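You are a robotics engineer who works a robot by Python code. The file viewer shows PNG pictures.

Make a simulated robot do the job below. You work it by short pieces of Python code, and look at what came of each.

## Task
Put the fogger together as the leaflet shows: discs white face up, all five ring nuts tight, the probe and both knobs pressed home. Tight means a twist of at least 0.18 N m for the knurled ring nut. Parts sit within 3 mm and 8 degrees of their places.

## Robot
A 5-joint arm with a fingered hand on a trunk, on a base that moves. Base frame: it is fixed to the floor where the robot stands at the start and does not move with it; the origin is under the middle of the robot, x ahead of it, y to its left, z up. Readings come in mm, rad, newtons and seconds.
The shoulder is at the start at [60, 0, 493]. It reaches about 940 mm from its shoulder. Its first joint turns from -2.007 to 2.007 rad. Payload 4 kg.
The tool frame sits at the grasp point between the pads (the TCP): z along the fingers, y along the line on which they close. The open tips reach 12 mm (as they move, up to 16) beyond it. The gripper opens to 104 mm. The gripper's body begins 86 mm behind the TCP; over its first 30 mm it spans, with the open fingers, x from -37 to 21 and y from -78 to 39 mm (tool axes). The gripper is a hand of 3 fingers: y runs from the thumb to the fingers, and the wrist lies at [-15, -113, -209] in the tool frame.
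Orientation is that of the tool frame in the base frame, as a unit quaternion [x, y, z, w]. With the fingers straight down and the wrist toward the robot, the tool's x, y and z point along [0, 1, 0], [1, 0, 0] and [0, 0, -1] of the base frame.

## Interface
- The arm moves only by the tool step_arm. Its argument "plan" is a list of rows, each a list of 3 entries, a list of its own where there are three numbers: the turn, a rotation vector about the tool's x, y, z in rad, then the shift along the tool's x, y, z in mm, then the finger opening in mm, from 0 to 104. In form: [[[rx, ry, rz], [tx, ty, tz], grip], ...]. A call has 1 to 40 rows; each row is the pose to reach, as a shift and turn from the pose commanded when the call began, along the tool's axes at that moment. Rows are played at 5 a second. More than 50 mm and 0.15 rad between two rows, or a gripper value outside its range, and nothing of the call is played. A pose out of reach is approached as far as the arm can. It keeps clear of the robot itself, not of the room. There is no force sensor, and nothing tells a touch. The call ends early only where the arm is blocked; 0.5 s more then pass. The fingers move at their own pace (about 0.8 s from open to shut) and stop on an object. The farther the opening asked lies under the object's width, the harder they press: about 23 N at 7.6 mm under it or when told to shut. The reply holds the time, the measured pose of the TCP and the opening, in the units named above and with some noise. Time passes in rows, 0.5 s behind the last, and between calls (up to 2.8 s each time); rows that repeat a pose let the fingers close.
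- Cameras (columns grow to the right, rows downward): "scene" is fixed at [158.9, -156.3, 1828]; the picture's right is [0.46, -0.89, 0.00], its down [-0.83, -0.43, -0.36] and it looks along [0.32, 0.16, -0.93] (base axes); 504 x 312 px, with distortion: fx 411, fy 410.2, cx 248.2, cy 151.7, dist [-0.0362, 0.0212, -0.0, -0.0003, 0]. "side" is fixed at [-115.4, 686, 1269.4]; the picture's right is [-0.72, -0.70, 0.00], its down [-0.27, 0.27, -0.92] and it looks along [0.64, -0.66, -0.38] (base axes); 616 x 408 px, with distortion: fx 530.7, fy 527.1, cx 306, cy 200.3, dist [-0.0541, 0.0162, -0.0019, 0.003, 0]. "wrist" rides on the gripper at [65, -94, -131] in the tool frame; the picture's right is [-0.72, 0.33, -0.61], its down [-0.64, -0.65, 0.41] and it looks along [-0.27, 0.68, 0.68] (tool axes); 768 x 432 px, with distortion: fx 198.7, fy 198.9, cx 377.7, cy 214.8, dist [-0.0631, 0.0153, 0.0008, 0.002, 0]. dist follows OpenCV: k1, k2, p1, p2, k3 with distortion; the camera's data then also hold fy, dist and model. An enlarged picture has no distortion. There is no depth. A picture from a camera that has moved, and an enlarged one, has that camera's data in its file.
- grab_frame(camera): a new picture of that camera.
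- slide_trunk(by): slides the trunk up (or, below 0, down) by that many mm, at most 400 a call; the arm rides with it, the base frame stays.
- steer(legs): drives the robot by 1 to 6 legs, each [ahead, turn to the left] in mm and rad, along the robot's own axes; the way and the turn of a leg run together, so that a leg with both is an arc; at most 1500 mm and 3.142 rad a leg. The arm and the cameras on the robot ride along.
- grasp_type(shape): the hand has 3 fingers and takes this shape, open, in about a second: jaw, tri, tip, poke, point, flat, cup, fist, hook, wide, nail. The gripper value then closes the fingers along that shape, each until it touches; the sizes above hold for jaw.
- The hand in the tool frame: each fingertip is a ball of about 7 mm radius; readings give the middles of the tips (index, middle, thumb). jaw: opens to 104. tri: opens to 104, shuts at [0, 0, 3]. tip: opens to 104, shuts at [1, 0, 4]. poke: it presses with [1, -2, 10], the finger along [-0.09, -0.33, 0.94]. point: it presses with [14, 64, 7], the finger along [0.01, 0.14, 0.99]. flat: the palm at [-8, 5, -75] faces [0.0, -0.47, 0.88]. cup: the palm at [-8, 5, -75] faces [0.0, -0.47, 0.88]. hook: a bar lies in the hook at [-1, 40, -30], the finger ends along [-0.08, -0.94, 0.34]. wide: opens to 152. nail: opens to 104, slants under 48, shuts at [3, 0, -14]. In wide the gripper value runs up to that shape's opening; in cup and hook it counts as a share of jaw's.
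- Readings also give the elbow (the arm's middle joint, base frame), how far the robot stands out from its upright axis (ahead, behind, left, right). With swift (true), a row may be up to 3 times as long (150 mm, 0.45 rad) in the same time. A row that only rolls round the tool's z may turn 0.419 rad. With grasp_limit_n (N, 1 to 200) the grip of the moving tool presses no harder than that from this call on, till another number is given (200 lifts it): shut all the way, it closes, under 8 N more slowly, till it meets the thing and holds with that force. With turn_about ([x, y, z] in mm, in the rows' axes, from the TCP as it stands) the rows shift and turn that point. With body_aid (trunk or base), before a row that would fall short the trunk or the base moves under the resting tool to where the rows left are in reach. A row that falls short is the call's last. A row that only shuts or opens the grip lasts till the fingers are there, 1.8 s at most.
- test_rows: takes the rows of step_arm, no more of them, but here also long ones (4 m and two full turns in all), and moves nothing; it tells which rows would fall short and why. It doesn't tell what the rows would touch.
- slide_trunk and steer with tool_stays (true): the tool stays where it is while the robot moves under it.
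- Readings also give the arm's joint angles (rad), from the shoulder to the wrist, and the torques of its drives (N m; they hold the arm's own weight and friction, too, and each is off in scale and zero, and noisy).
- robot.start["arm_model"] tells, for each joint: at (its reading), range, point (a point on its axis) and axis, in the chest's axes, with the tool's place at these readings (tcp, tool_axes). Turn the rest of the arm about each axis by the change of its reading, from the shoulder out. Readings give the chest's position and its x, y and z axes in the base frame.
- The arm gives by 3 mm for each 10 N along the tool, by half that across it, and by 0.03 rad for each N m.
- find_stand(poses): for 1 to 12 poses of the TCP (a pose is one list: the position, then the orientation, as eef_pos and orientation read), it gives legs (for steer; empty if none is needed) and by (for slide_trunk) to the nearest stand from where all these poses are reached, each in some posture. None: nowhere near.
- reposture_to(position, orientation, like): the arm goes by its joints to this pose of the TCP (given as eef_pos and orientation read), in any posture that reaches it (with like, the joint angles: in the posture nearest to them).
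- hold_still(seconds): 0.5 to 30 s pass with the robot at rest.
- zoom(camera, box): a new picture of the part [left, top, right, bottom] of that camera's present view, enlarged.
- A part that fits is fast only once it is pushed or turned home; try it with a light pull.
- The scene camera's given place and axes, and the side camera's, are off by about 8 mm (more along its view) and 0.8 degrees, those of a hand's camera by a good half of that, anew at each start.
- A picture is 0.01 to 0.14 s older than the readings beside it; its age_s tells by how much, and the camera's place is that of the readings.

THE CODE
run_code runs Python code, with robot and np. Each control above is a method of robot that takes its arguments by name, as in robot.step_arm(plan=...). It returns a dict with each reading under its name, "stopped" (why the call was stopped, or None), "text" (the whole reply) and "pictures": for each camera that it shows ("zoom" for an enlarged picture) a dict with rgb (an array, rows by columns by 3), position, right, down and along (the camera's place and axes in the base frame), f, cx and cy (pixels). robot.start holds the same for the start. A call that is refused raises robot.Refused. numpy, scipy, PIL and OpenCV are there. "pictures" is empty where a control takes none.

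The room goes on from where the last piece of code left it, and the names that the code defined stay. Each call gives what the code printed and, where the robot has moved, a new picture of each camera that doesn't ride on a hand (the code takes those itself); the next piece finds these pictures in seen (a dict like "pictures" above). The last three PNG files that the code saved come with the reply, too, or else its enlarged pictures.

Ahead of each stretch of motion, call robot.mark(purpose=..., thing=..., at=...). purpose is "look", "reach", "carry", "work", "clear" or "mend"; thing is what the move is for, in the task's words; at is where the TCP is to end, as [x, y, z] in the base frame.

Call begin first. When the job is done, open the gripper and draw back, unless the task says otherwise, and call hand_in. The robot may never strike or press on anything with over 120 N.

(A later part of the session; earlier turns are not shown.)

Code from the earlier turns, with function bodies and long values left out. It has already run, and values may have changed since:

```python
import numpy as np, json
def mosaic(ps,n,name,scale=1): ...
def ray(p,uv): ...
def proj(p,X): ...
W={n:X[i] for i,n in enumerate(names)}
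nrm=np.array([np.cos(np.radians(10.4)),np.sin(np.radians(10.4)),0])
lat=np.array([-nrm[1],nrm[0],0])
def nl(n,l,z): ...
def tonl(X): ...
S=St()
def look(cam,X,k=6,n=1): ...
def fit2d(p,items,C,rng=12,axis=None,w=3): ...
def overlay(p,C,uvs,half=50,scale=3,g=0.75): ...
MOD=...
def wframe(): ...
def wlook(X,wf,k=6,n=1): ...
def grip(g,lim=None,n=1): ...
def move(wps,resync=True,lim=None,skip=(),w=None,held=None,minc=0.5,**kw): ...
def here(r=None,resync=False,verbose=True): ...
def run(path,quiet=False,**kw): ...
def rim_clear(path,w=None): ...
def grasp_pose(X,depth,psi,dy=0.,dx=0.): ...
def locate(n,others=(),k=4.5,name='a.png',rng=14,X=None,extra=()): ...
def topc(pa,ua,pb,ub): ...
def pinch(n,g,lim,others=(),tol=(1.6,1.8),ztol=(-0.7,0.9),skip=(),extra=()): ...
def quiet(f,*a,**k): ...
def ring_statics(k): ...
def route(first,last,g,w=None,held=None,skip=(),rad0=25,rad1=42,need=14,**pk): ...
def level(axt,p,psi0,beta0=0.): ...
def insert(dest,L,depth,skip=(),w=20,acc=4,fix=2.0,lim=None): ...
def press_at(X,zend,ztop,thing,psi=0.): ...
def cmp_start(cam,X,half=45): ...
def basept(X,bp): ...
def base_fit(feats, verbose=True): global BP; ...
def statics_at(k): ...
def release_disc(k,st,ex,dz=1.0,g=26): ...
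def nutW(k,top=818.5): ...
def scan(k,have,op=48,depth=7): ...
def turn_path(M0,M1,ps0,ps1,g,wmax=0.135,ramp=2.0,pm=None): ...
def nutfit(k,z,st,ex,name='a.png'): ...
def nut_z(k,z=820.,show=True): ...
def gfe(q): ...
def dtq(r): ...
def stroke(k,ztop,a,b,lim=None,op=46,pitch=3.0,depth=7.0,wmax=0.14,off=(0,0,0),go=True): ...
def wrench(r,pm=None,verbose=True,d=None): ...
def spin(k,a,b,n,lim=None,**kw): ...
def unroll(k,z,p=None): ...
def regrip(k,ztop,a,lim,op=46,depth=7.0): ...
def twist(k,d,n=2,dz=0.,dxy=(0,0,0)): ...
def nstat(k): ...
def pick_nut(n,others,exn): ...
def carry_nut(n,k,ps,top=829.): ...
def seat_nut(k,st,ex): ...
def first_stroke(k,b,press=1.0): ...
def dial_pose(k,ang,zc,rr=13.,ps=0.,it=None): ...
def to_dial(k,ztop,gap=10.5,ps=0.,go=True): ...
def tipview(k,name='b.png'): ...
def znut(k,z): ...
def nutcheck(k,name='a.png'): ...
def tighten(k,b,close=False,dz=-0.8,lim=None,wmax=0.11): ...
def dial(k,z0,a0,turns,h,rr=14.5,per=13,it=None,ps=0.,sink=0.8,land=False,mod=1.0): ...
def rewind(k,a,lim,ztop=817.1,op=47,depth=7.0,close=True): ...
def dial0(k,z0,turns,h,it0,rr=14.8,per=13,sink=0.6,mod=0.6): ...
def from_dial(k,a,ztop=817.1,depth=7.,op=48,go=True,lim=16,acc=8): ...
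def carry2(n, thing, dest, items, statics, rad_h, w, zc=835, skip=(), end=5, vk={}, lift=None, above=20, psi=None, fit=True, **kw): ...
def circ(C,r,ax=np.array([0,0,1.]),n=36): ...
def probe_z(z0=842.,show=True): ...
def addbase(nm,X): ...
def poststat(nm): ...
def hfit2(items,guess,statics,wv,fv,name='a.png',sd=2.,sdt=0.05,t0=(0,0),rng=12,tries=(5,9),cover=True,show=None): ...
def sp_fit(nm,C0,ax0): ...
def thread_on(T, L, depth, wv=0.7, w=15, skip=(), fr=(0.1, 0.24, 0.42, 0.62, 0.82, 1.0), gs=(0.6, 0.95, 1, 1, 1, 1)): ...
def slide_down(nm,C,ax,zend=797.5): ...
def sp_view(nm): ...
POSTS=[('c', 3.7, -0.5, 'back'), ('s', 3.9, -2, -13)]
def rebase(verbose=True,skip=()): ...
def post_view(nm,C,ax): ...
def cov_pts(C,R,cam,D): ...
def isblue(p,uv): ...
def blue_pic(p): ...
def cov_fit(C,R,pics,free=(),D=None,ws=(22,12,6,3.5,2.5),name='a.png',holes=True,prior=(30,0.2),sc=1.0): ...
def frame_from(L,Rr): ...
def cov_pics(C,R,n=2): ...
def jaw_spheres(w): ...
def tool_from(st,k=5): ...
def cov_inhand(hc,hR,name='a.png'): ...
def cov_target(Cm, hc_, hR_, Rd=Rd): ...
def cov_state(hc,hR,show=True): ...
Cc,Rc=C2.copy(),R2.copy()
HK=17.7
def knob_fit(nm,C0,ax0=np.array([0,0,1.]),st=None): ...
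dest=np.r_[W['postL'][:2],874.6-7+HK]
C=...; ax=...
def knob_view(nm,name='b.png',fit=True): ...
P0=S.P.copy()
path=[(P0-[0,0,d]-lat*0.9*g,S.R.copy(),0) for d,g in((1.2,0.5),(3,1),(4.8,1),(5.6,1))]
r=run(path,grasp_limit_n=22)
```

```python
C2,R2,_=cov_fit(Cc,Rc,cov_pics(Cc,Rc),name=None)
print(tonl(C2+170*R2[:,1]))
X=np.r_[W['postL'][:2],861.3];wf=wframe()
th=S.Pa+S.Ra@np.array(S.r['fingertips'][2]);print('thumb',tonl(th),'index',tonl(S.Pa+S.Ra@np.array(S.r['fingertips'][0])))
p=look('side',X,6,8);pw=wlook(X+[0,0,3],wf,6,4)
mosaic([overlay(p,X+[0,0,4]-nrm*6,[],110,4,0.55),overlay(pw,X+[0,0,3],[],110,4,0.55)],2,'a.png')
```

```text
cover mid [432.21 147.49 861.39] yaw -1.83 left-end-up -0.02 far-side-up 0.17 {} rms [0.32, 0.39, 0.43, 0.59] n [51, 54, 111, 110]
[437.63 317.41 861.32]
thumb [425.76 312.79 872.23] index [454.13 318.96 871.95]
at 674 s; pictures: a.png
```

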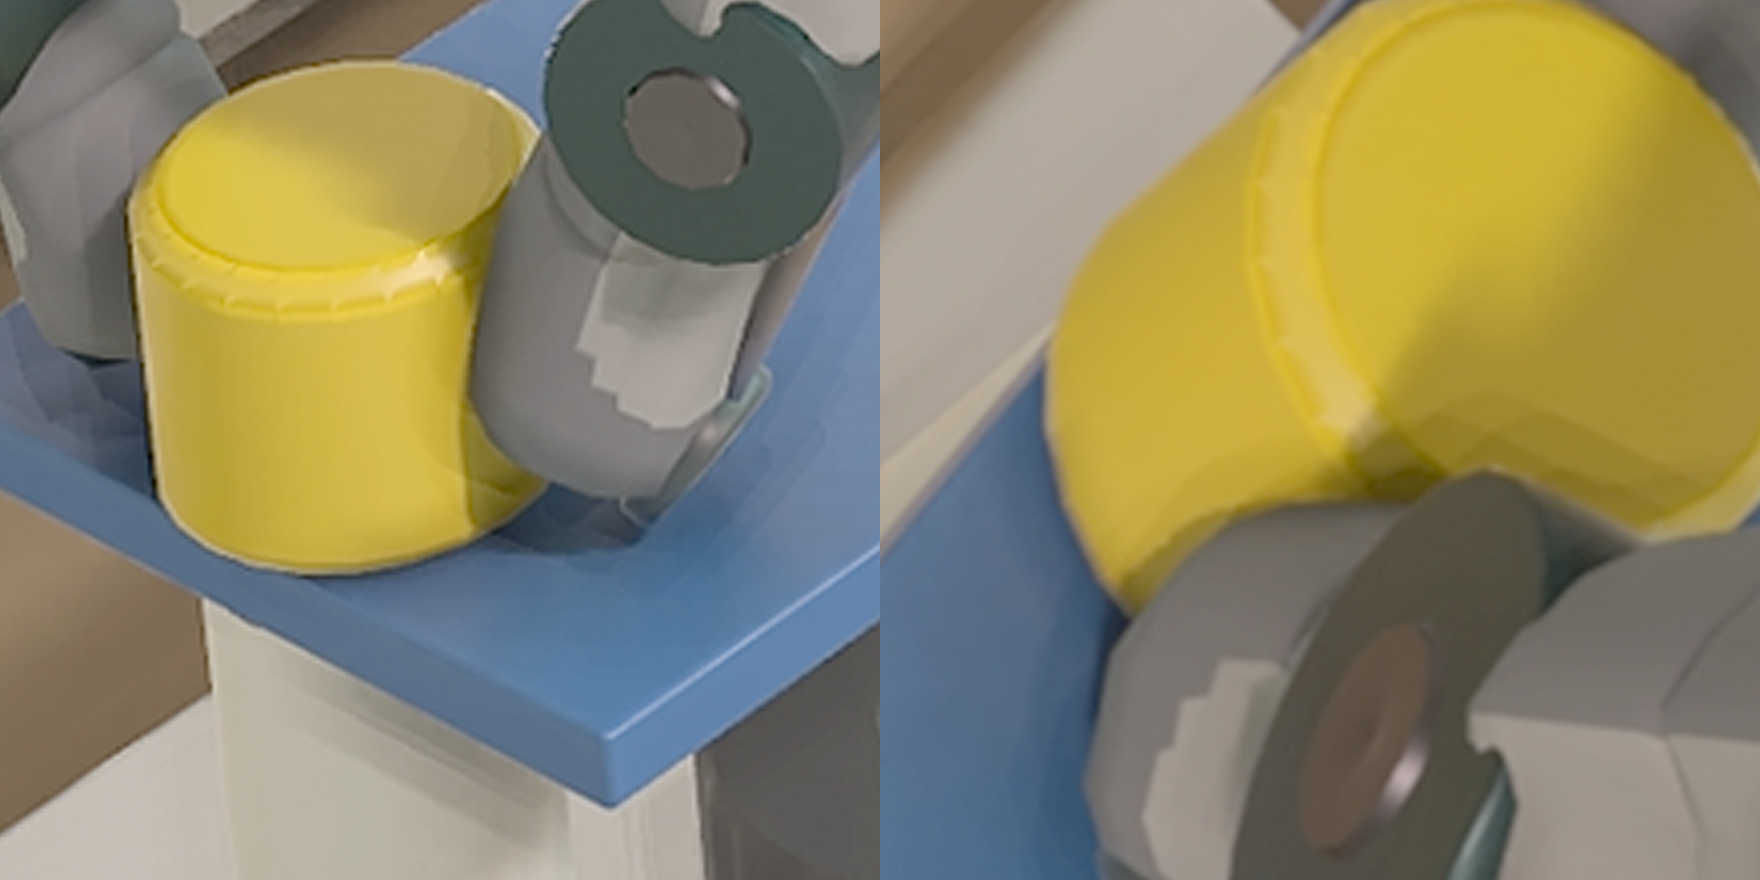

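```python
P0=S.P.copy()
path=[(P0-[0,0,d],S.R.copy(),0) for d in(1.5,3.5,5.0,5.5)]
r=run(path);here(r);wrench(r);z=knob_view('postL')
```

```text
t 675.2 stop None w 17.8 tips [-0.2, 12.9, 3.5] [-0.3, -15.6, 2.3] q [1.045, -0.021, 2.155, 0.337, 0.248] tq [-0.71, 1.68, 4.5, 1.6, -0.17] z 892.9
  read nl [438.96 315.82 872.44] dP(nl) [-1.32  1.1  12.57] dR(nl mrad) [  5.25 -12.11  -1.04]
  force on part nl [ -1.5   0.8 -20.8] twist cw 0.160 +- 0.040 tilt [0.   0.34]
  knob top z 880.07 side 0.16 q 0.67
at 675 s; pictures: scene, side, b.png
```

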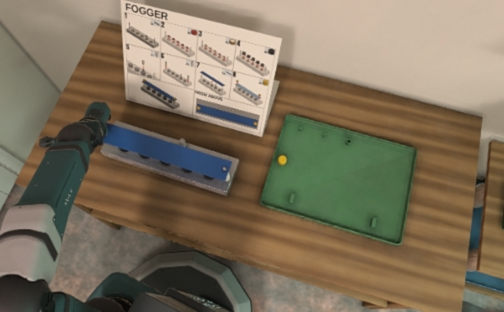

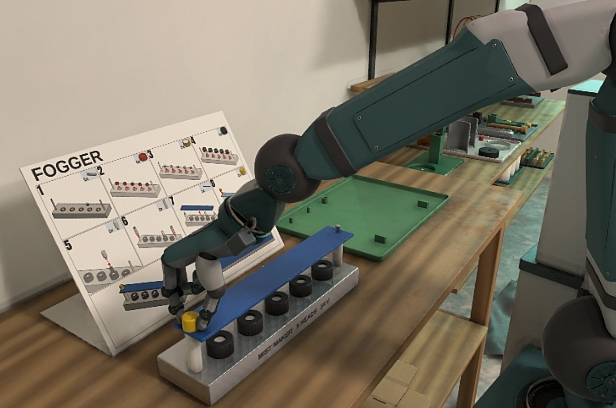

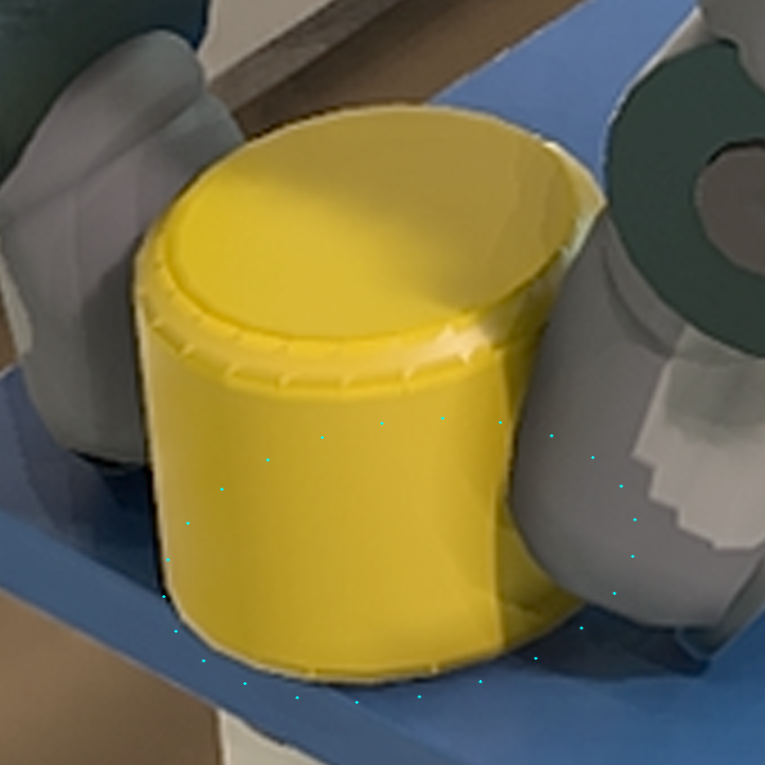

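```python
P0=S.P.copy();dz=S.Pa[2]+1.6-P0[2];print(dz)
path=[(P0+[0,0,dz*f],S.R.copy(),0) for f in(0.15,0.42,0.7,0.9,1.0)]
r=run(path);here(r);wrench(r);z=knob_view('postL')
```

```text
14.171734690793755
t 676.3 stop None w 17.4 tips [0.1, 13.8, 3.1] [-0.3, -15.6, 2.3] q [1.045, -0.026, 2.147, 0.358, 0.248] tq [-0.39, -5.76, -9.98, -0.25, 0.01] z 892.8
  read nl [439.87 315.48 876.24] dP(nl) [-0.41  0.76  2.2 ] dR(nl mrad) [ 0.16 -1.84 -0.98]
  force on part nl [-1.1 -0.2  0.1] twist cw -0.007 +- 0.040 tilt [-0.   -0.01]
  knob top z 880.10 side 0.16 q 0.67
at 676 s; pictures: scene, side, b.png
```

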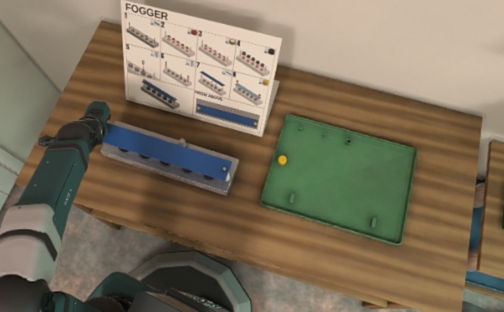

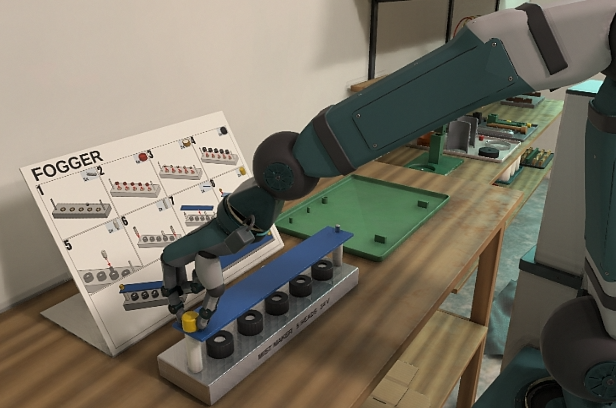

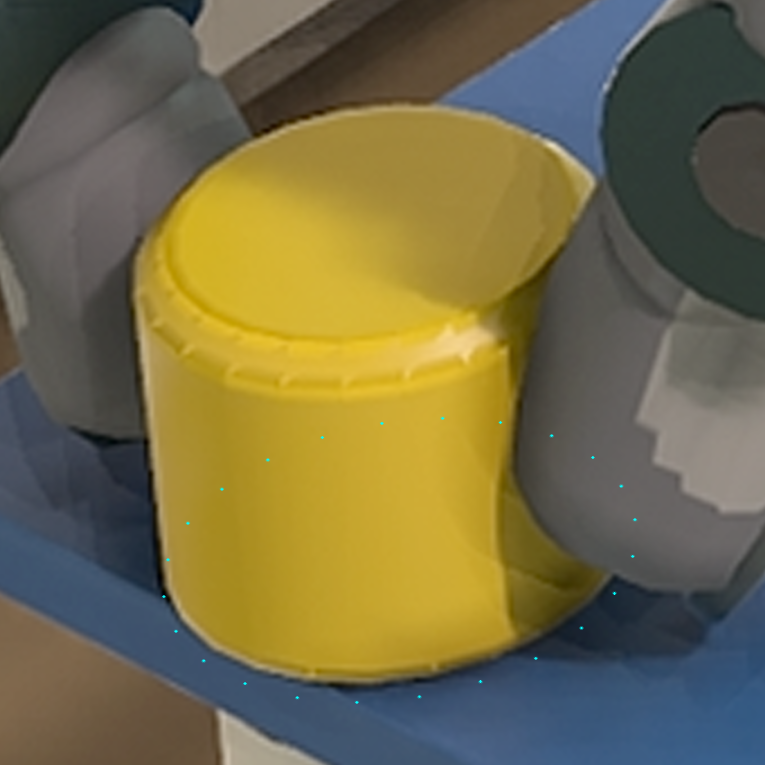

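```python
P0=S.P.copy()
r=run([(P0+[0,0,d],S.R.copy(),0) for d in(1.6,2.9)]);here(r);wrench(r);z=knob_view('postL')
```

```text
t 677.0 stop None w 16.6 tips [0.1, 13.8, 3.1] [-0.3, -15.6, 2.3] q [1.045, -0.028, 2.147, 0.363, 0.246] tq [-0.41, -7.88, -12.06, -0.52, 0.04] z 892.8
  read nl [439.87 315.82 875.37] dP(nl) [-0.41  1.1  -1.56] dR(nl mrad) [-0.79  0.75 -1.28]
  force on part nl [-2.3 -0.7  5.1] twist cw -0.030 +- 0.040 tilt [-0.   -0.04]
  knob top z 880.09 side 0.15 q 0.66
at 677 s; pictures: scene, side, b.png
```

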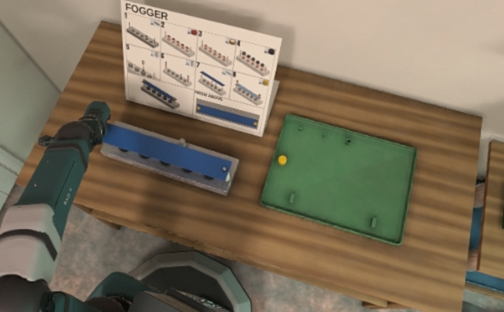

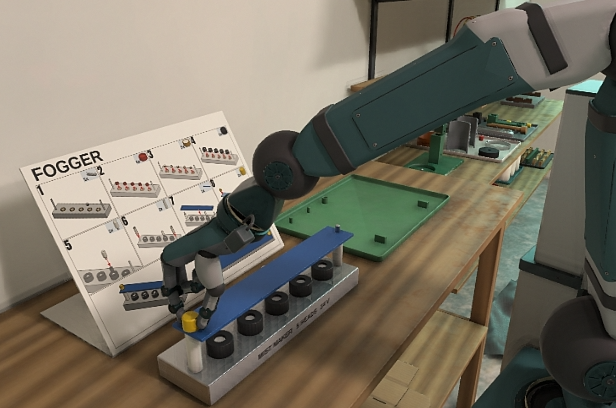

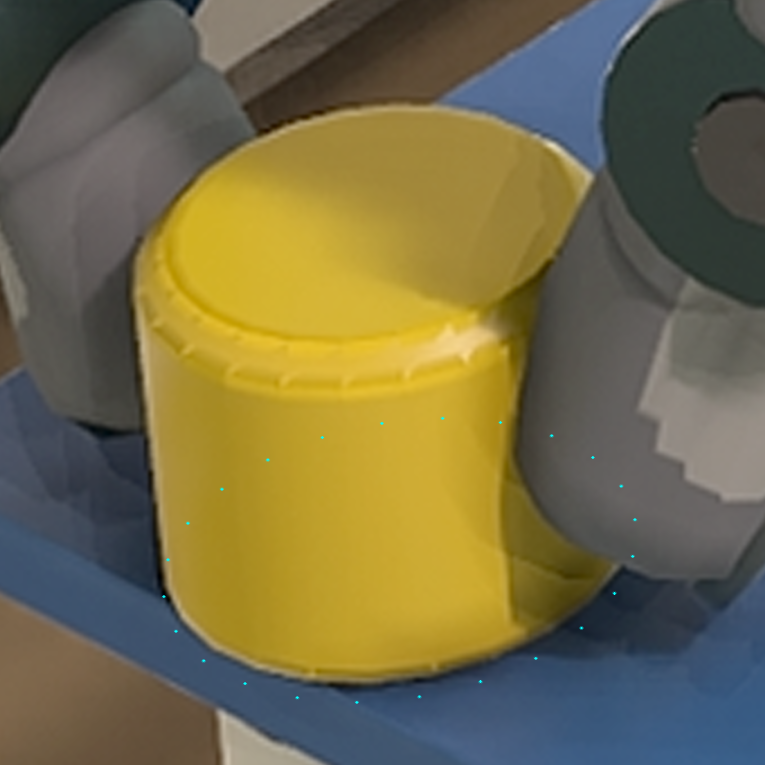

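```python
robot.mark(purpose='clear',thing='knob',at=S.P.tolist())
grip(37,8)
addbase('knob3',np.r_[W['postL'][:2],880.1])
ps=np.radians(10);KG=grasp_pose(W['knob2'],6.5,ps,1.8)
robot.mark(purpose='reach',thing='knob',at=KG[0].tolist())
up=S.P.copy();up[2]=904;via=nl(500,-30,900);ab=KG[0]+[0,0,70]
wps=[(up,S.psi,S.beta,37),(via,ps*0.7,0,37),(ab,ps,0,37),(KG[0]+[0,0,19],ps,0,37)]
print(rim_clear([(KG[0],KG[1],37)]))
r=move(wps,resync=False,skip=('floor',),rad=[16,70,35,0],acc=11,minc=1.5);S.psi=ps;S.tgt=KG[0]
z=knob_view('postL')
locate('knob2',[])
```

```text
t 678.3 stop None w 36.8 tips [-0.2, 25.9, 3.6] [0.0, -26.9, 2.5] q [1.045, -0.031, 2.14, 0.372, 0.246] tq [-0.23, -5.67, -10.18, -0.48, 0.02] z 893.0
  read nl [439.31 315.89 878.47] dP(nl) [-0.97  1.17  1.53] dR(nl mrad) [ 0.57  1.41 -1.55]
4.879692623812376
  clearance [('cover10', (4.5, 'thumb', 0)), ('coverE3', (4.6, 'thumb', 0)), ('knob3', (5.3, 'thumb', 0)), ('coverE5', (5.5, 'index', 0))]
t 682.0 stop None w 36.6 tips [-0.2, 25.9, 3.6] [-0.4, -25.1, 3.5] q [1.911, 0.403, 1.806, 0.276, -0.218] tq [-0.57, -10.81, -9.53, -0.53, 0.03] z 893.0
  read nl [ 527.81 -150.41  799.33] dP(nl) [-0.17  0.63  0.32] dR(nl mrad) [ 1.14 -0.68 -1.85]
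  knob top z 880.14 side 0.14 q 0.81
  seen: tool-cmd [-1.14  0.   -0.14] knob2 in tool [ 2.29 -0.71 16.71] [0.91]
at 682 s; pictures: scene, side, b.png, a.png
```

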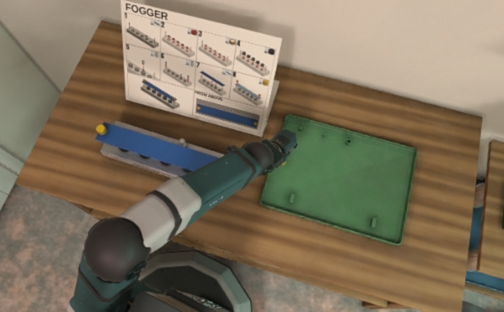

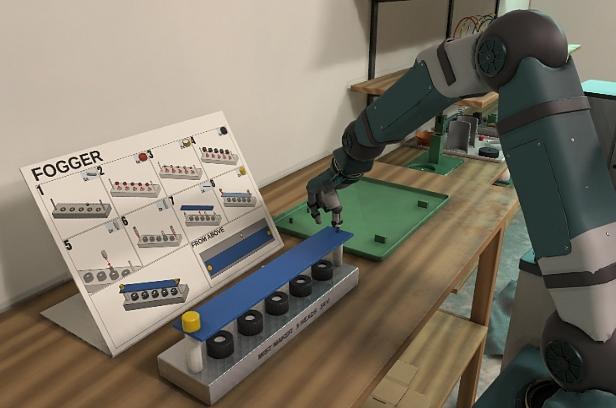

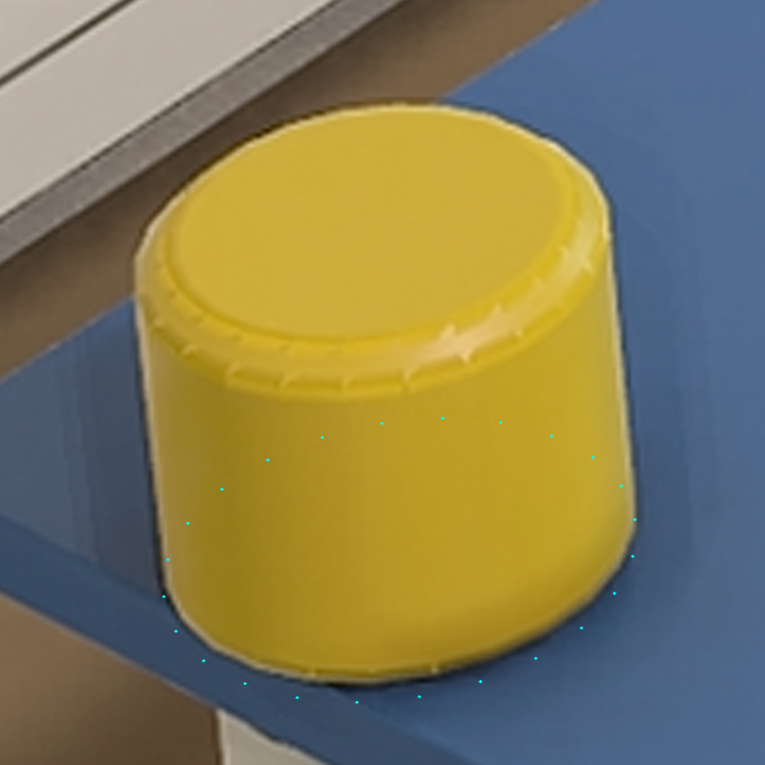

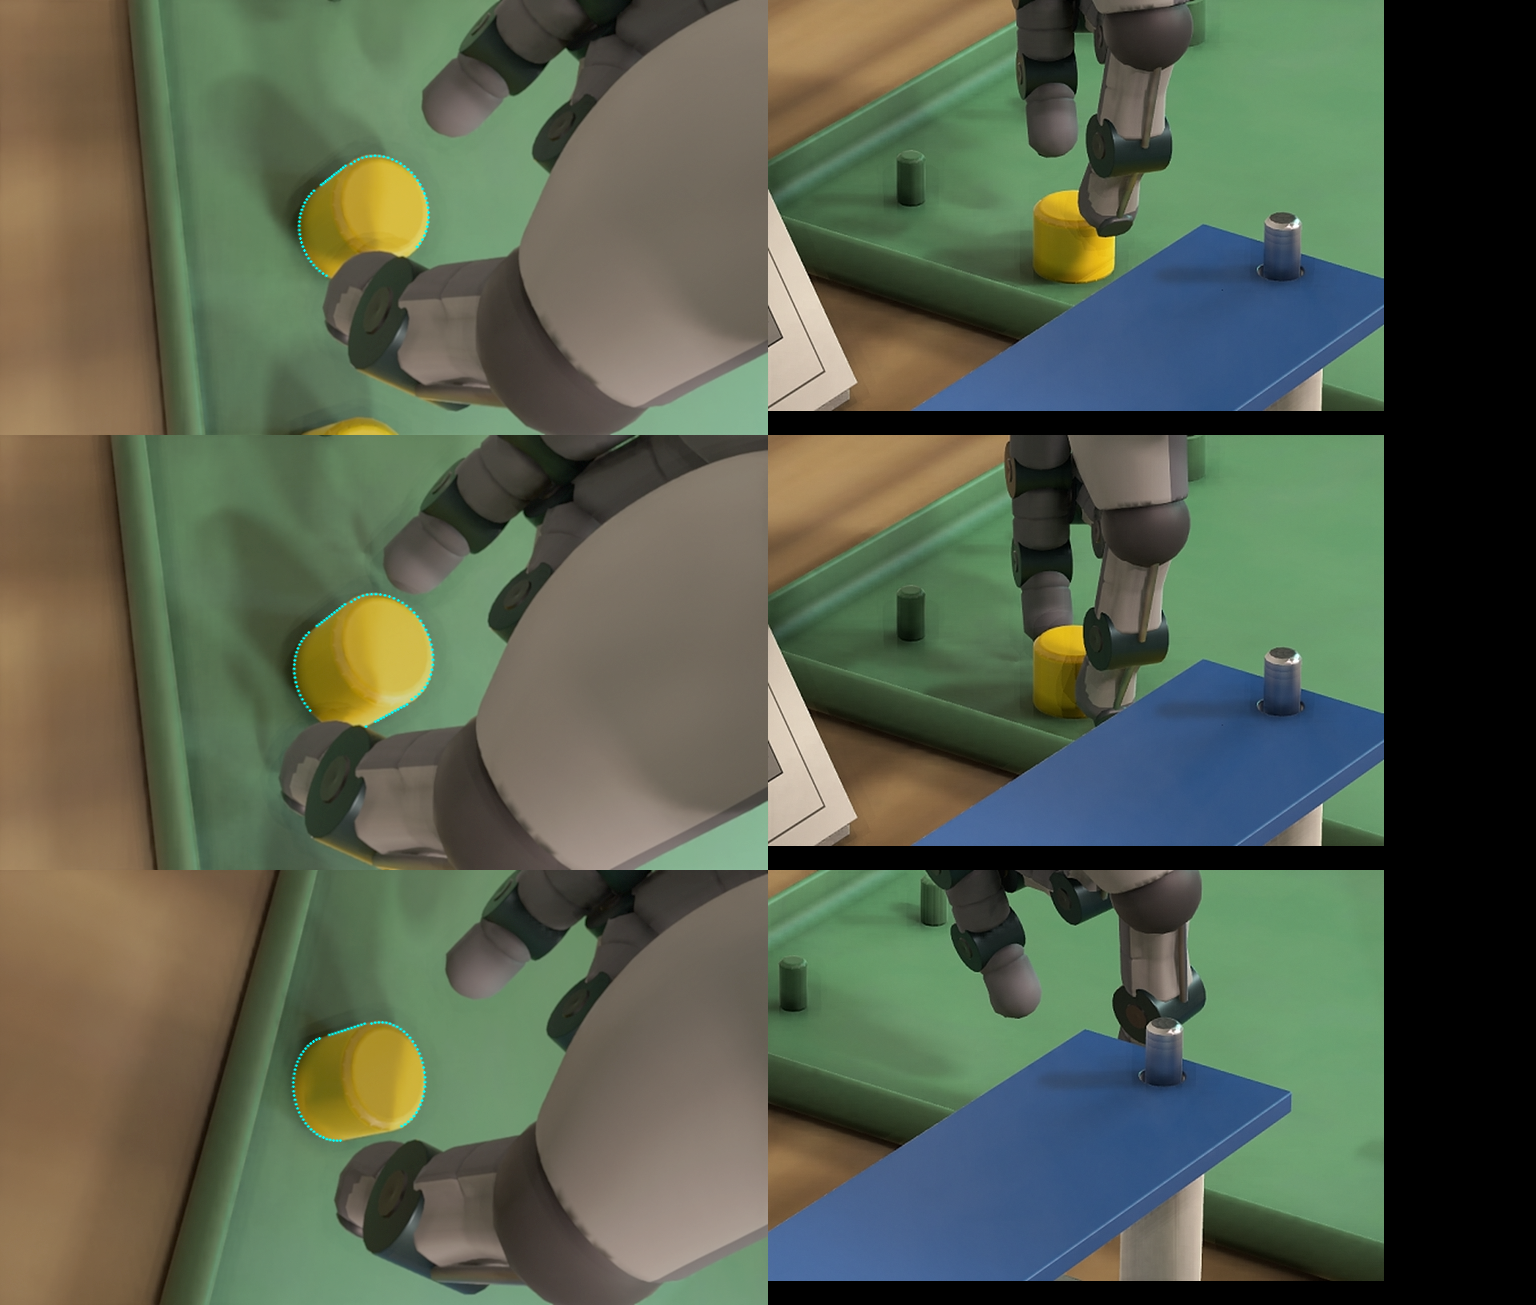

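```python
r=pinch('knob2',0,8,[],tol=(1.3,1.8),ztol=(-0.9,1.2))
C,ax=hfit2(MOD['knob'],W['knob2'],[(POSTS,W['postR'])],[(W['knob2']-[0,0,8],4.5)],[],sd=np.array([2,2,0.4]),sdt=0.03)
```

```text
seen: tool-cmd [-1.13 -0.01 -0.16] knob2 in tool [ 2.29 -0.72 16.68] [0.91]
  clearance [('postR', (23.4, 'camera', 3)), ('coverE2', (23.4, 'camera', 3)), ('cover0', (26.0, 'camera', 3)), ('coverE1', (29.7, 'camera', 3))]
t 683.1 stop None w 36.6 tips [-0.2, 25.9, 3.6] [-0.4, -25.1, 3.5] q [1.911, 0.435, 1.82, 0.23, -0.218] tq [-0.01, -10.56, -9.38, -0.52, 0.02] z 893.0
  read nl [ 528.23 -151.13  780.23] dP(nl) [ 0.25 -0.09  0.21] dR(nl mrad) [ 2.67  1.59 -1.82]
  seen: tool-cmd [-0.78 -0.35  0.  ] knob2 in tool [ 0.01 -1.19 -2.01] [0.89]
t 684.8 stop None w 19.0 tips [1.1, 17.4, 4.0] [-0.1, -15.0, 3.1] q [1.911, 0.435, 1.82, 0.23, -0.218] tq [-0.29, -10.51, -9.61, -0.48, 0.03] z 893.0
  read nl [ 528.25 -151.15  780.46] dP(nl) [1.05 0.25 0.44] dR(nl mrad) [ 2.42  1.11 -1.87]
  part nl [ 527.74 -150.43  782.19] tilt [0.41 0.67] in tool [ 0.59  0.4  -3.41] tool-cmd [-0.18  0.12 -1.14] {(0, 1): 0.82}
at 685 s; pictures: scene, side, a.png
```

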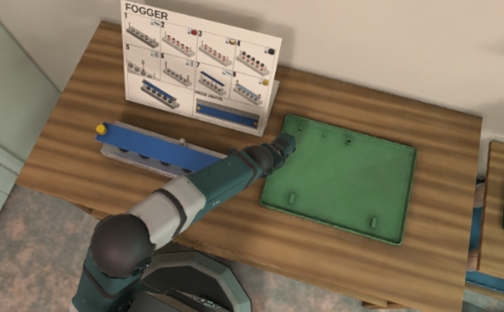

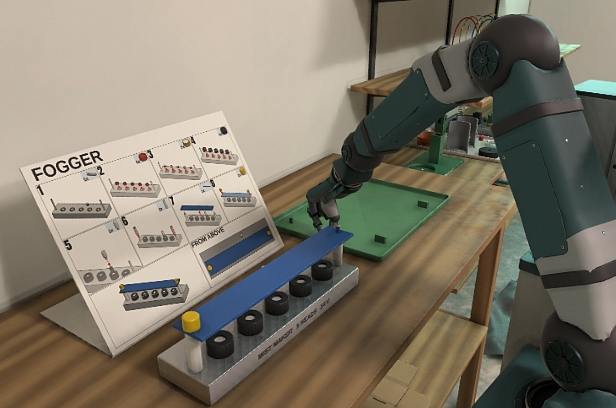

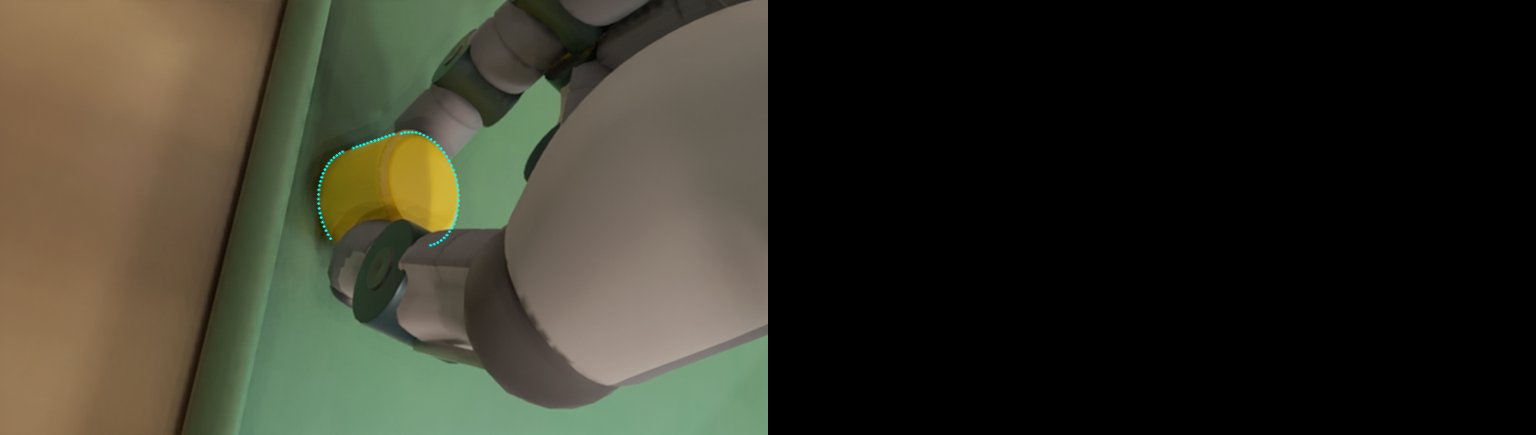

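```python
S.Pv=S.P+0.5*(S.Pv-S.P);S.C=S.Pv+S.Rv@np.array([0.3,0.8,-2.3]);S.ax=np.array([0,0,1.])
dest=np.r_[W['postR'][:2],874.6+6+HK]
carry2('knob2','knob',dest,MOD['knob'],None,(11,HK),20,zc=911,lift=890,above=14,end=18,fit=False,vk=dict(acc=9))
out=knob_fit('postR',dest)
C,ax=hfit2(MOD['knob'],dest,[(POSTS,W['postR'])],[(dest-[0,0,14],5)],[('side',dest-[0,0,14],6),('scene',dest-[0,0,14],6)],sd=1.5)
print('bottom off',tonl(C-HK*ax-W['postR']))
```

```text
psi,beta [9.85 0.17]
  clearance [('postR', (8.7, 'held', 10)), ('coverE2', (18.6, 'held', 10)), ('cover0', (18.7, 'held', 10)), ('coverE0', (18.7, 'held', 10))]
t 687.4 stop None w 18.9 tips [0.3, 16.2, 3.1] [0.0, -14.6, 1.7] q [1.768, -0.117, 2.157, 0.449, -0.211] tq [-0.62, -4.66, -11.02, -0.43, 0.05] z 893.0
  read nl [426.01 -23.31 897.25] dP(nl) [ 0.46 -1.21  1.19] dR(nl mrad) [ 2.57  1.17 -5.79]
  fixed cameras [427.09 -22.69 901.42] [0.61, 0.52] 0.93
  part nl [427.35 -22.26 901.54] tilt [0.5  2.57] in tool [ 0.36  0.86 -4.9 ] tool-cmd [ 0.75 -0.96  0.67] {(0, 1): 0.76, (1, 1): 0.87, (2, 1): 0.9}
bottom off [ 0.74 -1.4   9.24]
at 687 s; pictures: scene, side, b.png, a.png
```

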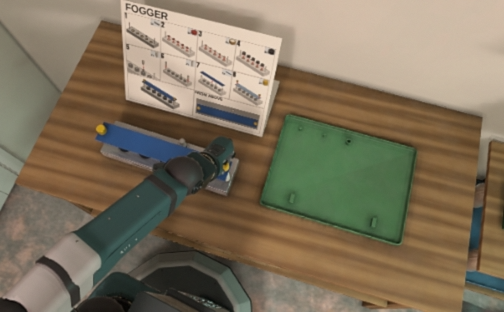

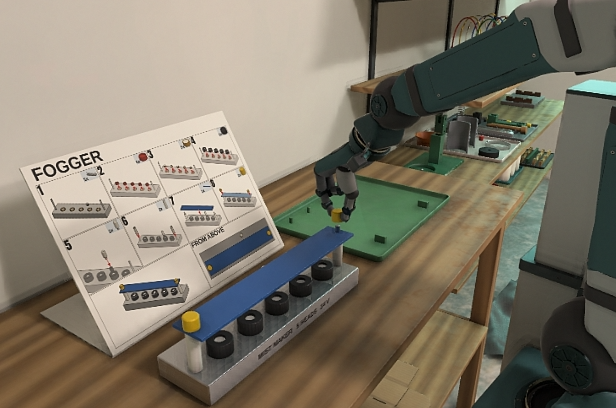

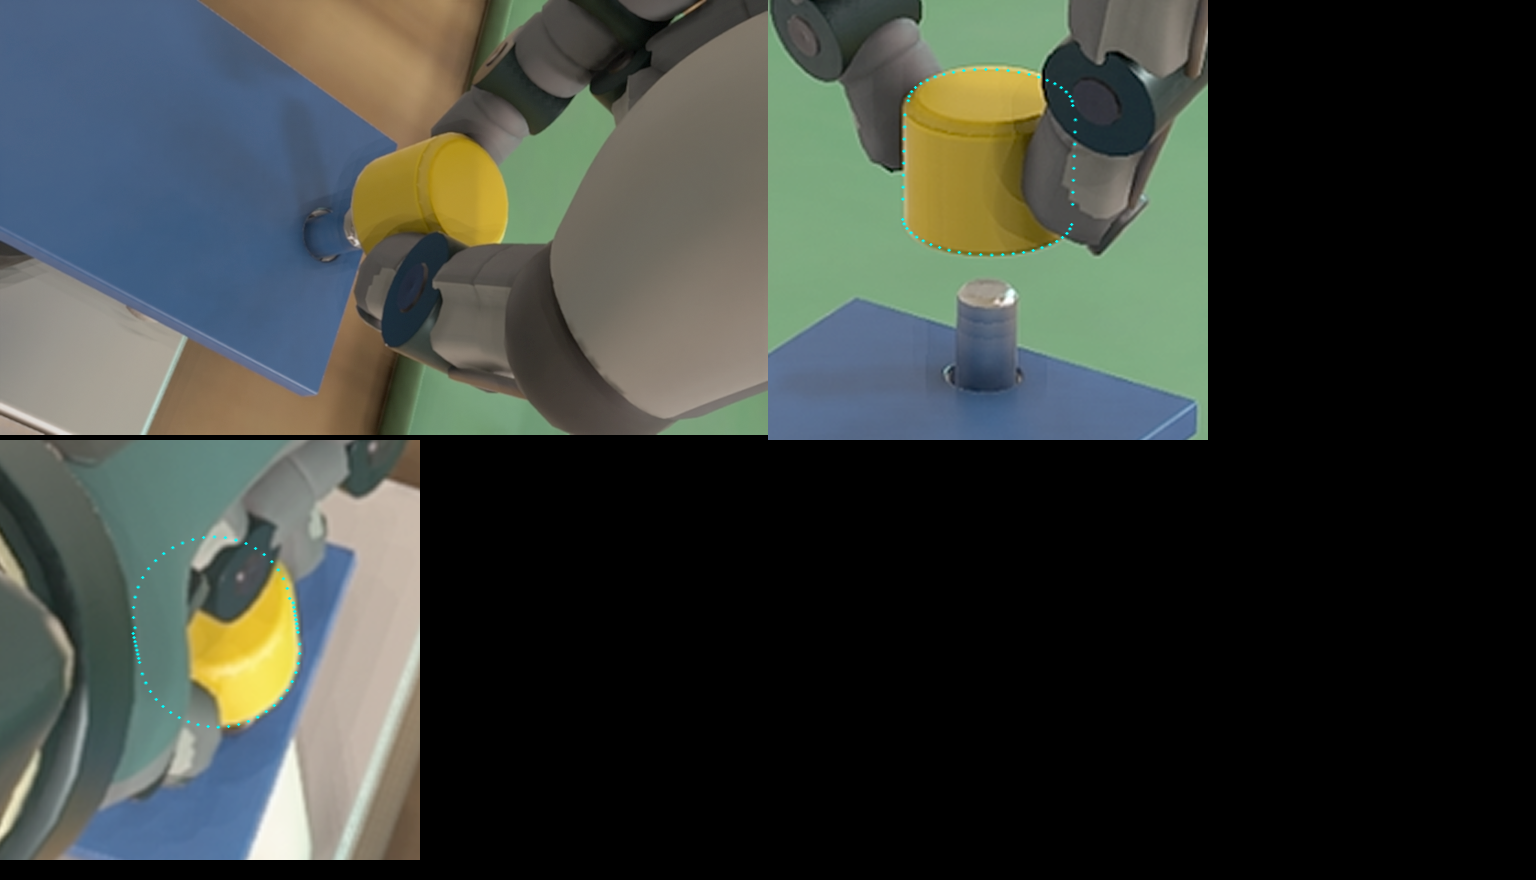

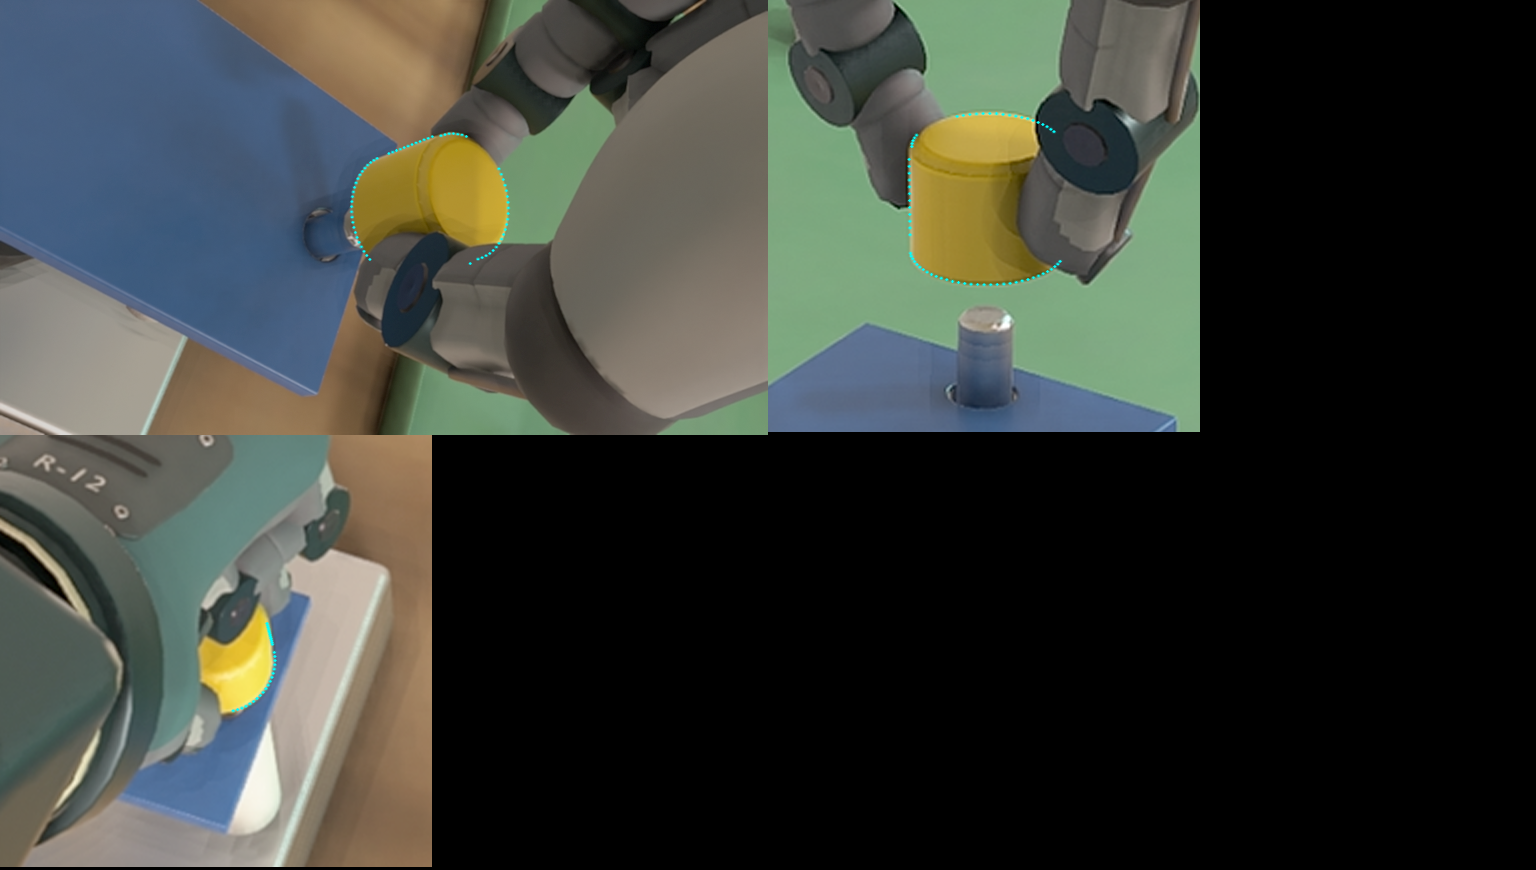

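```python
m=C-0.6*HK*ax;S.ax=np.array([0,0,1.])+0.008*lat;S.ax/=np.linalg.norm(S.ax);S.C=m+0.6*HK*S.ax
r=thread_on(W['postR'],HK,7,wv=0.6,w=20,skip=('postR',))
dest=np.r_[W['postR'][:2],874.6-7+HK]
C,ax=hfit2(MOD['knob'],dest,[(POSTS,W['postR'])],[(dest-[0,0,14],5)],[('side',dest-[0,0,14],6),('scene',dest-[0,0,14],6)],sd=1.5)
print('bottom off',tonl(C-HK*ax-W['postR']))
```

```text
psi,beta [9.85 0.17 9.28 0.26]
  clearance [('cover0', (6.7, 'thumb', 5)), ('coverE0', (6.7, 'thumb', 5)), ('coverE2', (7.4, 'index', 5))]
t 688.9 stop None w 17.9 tips [0.3, 16.2, 3.1] [-0.2, -13.7, 2.7] q [1.766, -0.096, 2.185, 0.407, -0.199] tq [-0.24, -5.12, -10.16, -0.52, 0.05] z 893.0
  read nl [426.24 -21.73 881.3 ] dP(nl) [0.75 0.29 0.8 ] dR(nl mrad) [ 3.49  4.48 -3.88]
  force on part nl [ 0.2 -0.   0. ] twist cw 0.020 +- 0.037 tilt [-0.    0.01]
  part nl [426.69 -20.94 885.17] tilt [0.1  3.11] in tool [ 0.36  0.04 -5.13] tool-cmd [ 0.92  0.14 -0.37] {(0, 1): 0.81, (1, 1): 0.89, (2, 1): 0.87}
bottom off [ 0.21 -0.24 -7.12]
at 689 s; pictures: scene, side, a.png
```

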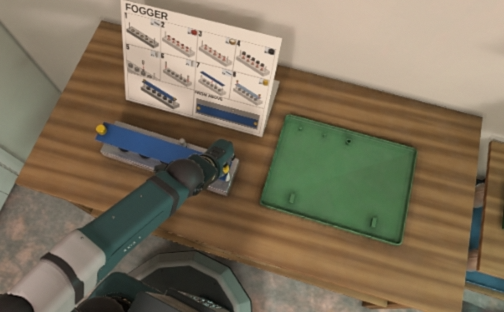

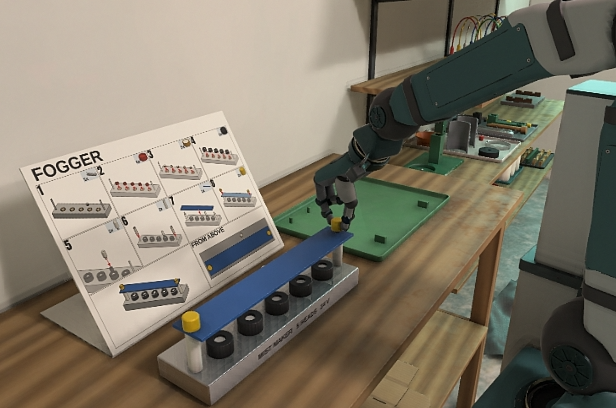

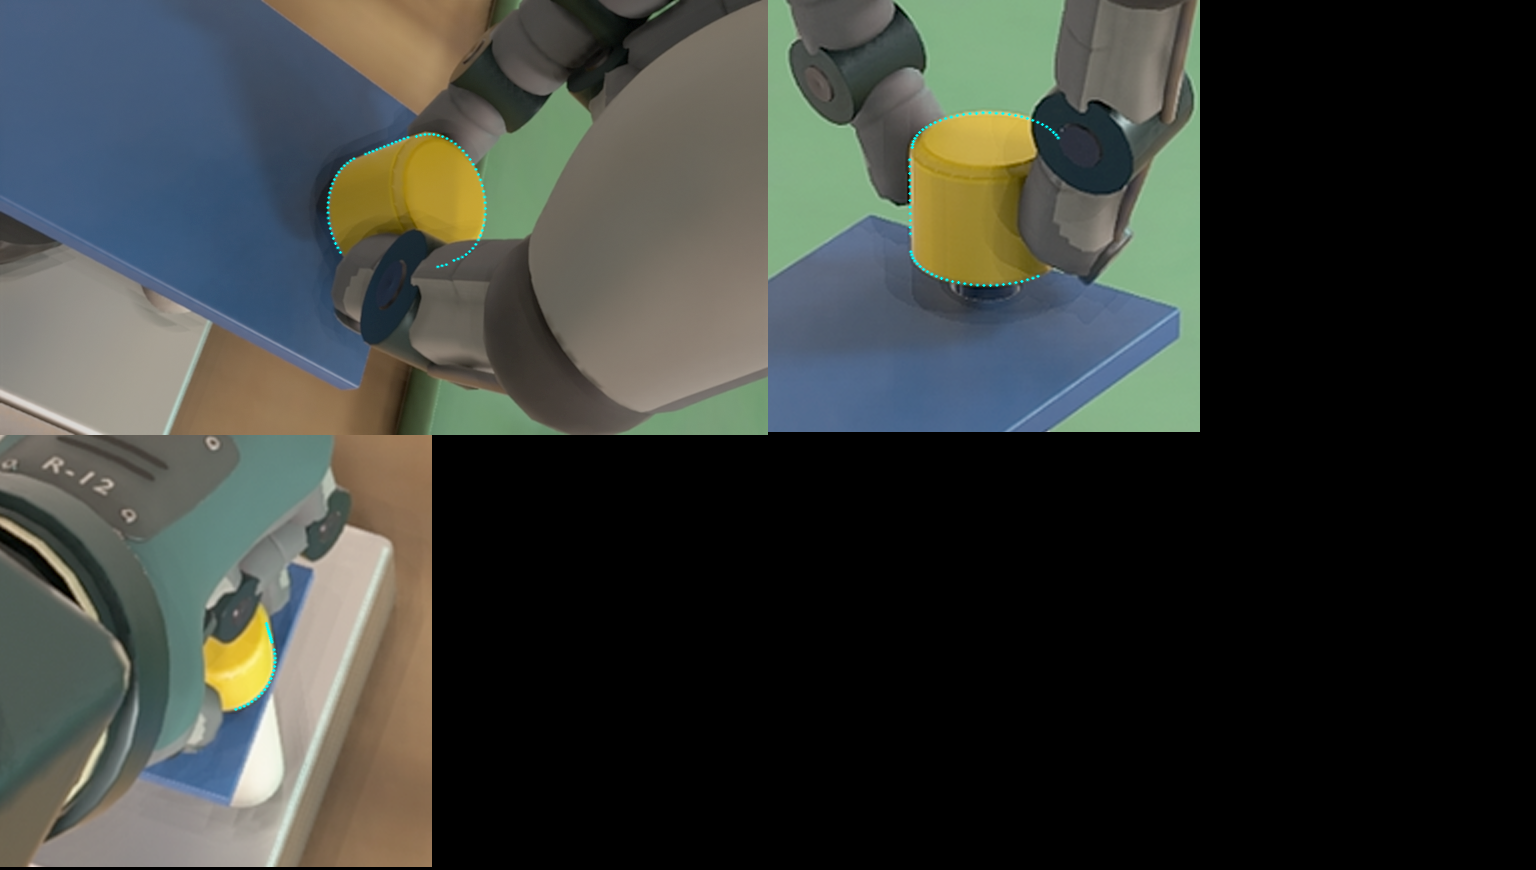

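```python
P0=S.P.copy();robot.mark(purpose='work',thing='knob',at=(P0-[0,0,5.1]).tolist())
path=[(P0-[0,0,d]-lat*0.3,S.R.copy(),0) for d in(0.5,2,4.5,7.5,10.5,13.2,15.3,16.5)]
r=run(path,grasp_limit_n=20);here(r);wrench(r);z=knob_view('postR')
```

```text
t 690.6 stop None w 16.0 tips [-0.4, 14.5, 3.0] [-1.2, -13.9, 2.3] q [1.766, -0.087, 2.203, 0.367, -0.199] tq [-0.07, 0.88, -0.23, 0.48, -0.02] z 892.8
  read nl [426.39 -20.89 874.56] dP(nl) [ 0.9   1.43 10.57] dR(nl mrad) [ 0.07 -8.66 -3.55]
  force on part nl [  2.5  -1.3 -17.5] twist cw 0.002 +- 0.037 tilt [-0.    0.23]
  knob top z 880.06 side 0.12 q 0.56
at 691 s; pictures: scene, side, b.png
```

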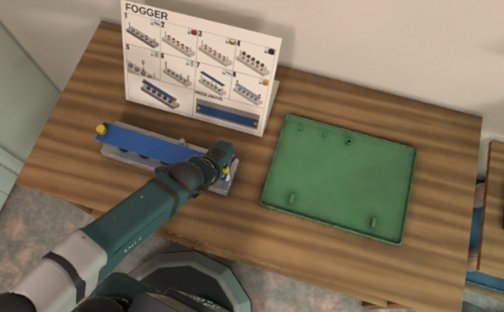

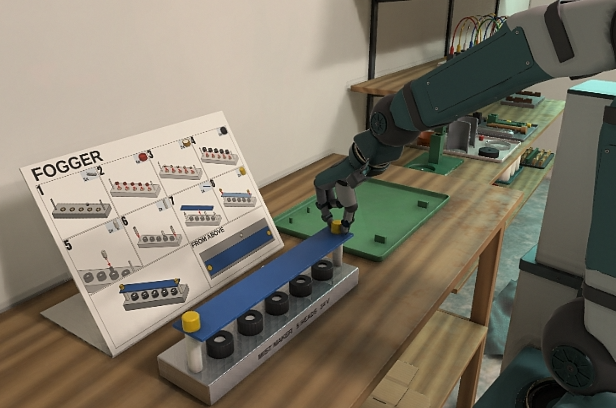

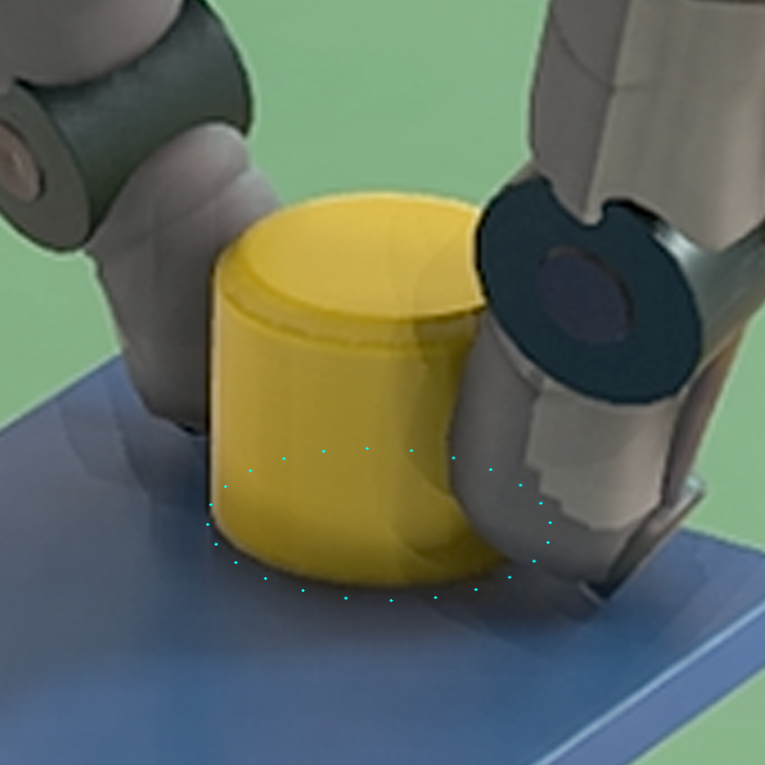

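```python
P0=S.P.copy();dz=S.Pa[2]+1.9-P0[2];print(dz)
path=[(P0+[0,0,dz*f],S.R.copy(),0) for f in(0.15,0.42,0.7,0.9,1.0)]
r=run(path);here(r);wrench(r);z=knob_view('postR')
```

```text
12.467117100411542
t 691.9 stop None w 15.4 tips [-0.2, 15.2, 2.9] [-0.5, -13.7, 2.8] q [1.766, -0.093, 2.196, 0.386, -0.199] tq [-0.63, -6.09, -11.19, -0.54, 0.06] z 892.9
  read nl [426.21 -21.27 876.19] dP(nl) [ 0.73  1.04 -0.27] dR(nl mrad) [ 1.84 -2.43 -2.43]
  force on part nl [-0.6  1.1  2.6] twist cw -0.012 +- 0.037 tilt [ 0.   -0.01]
  knob top z 880.03 side 0.14 q 0.62
at 692 s; pictures: scene, side, b.png
```

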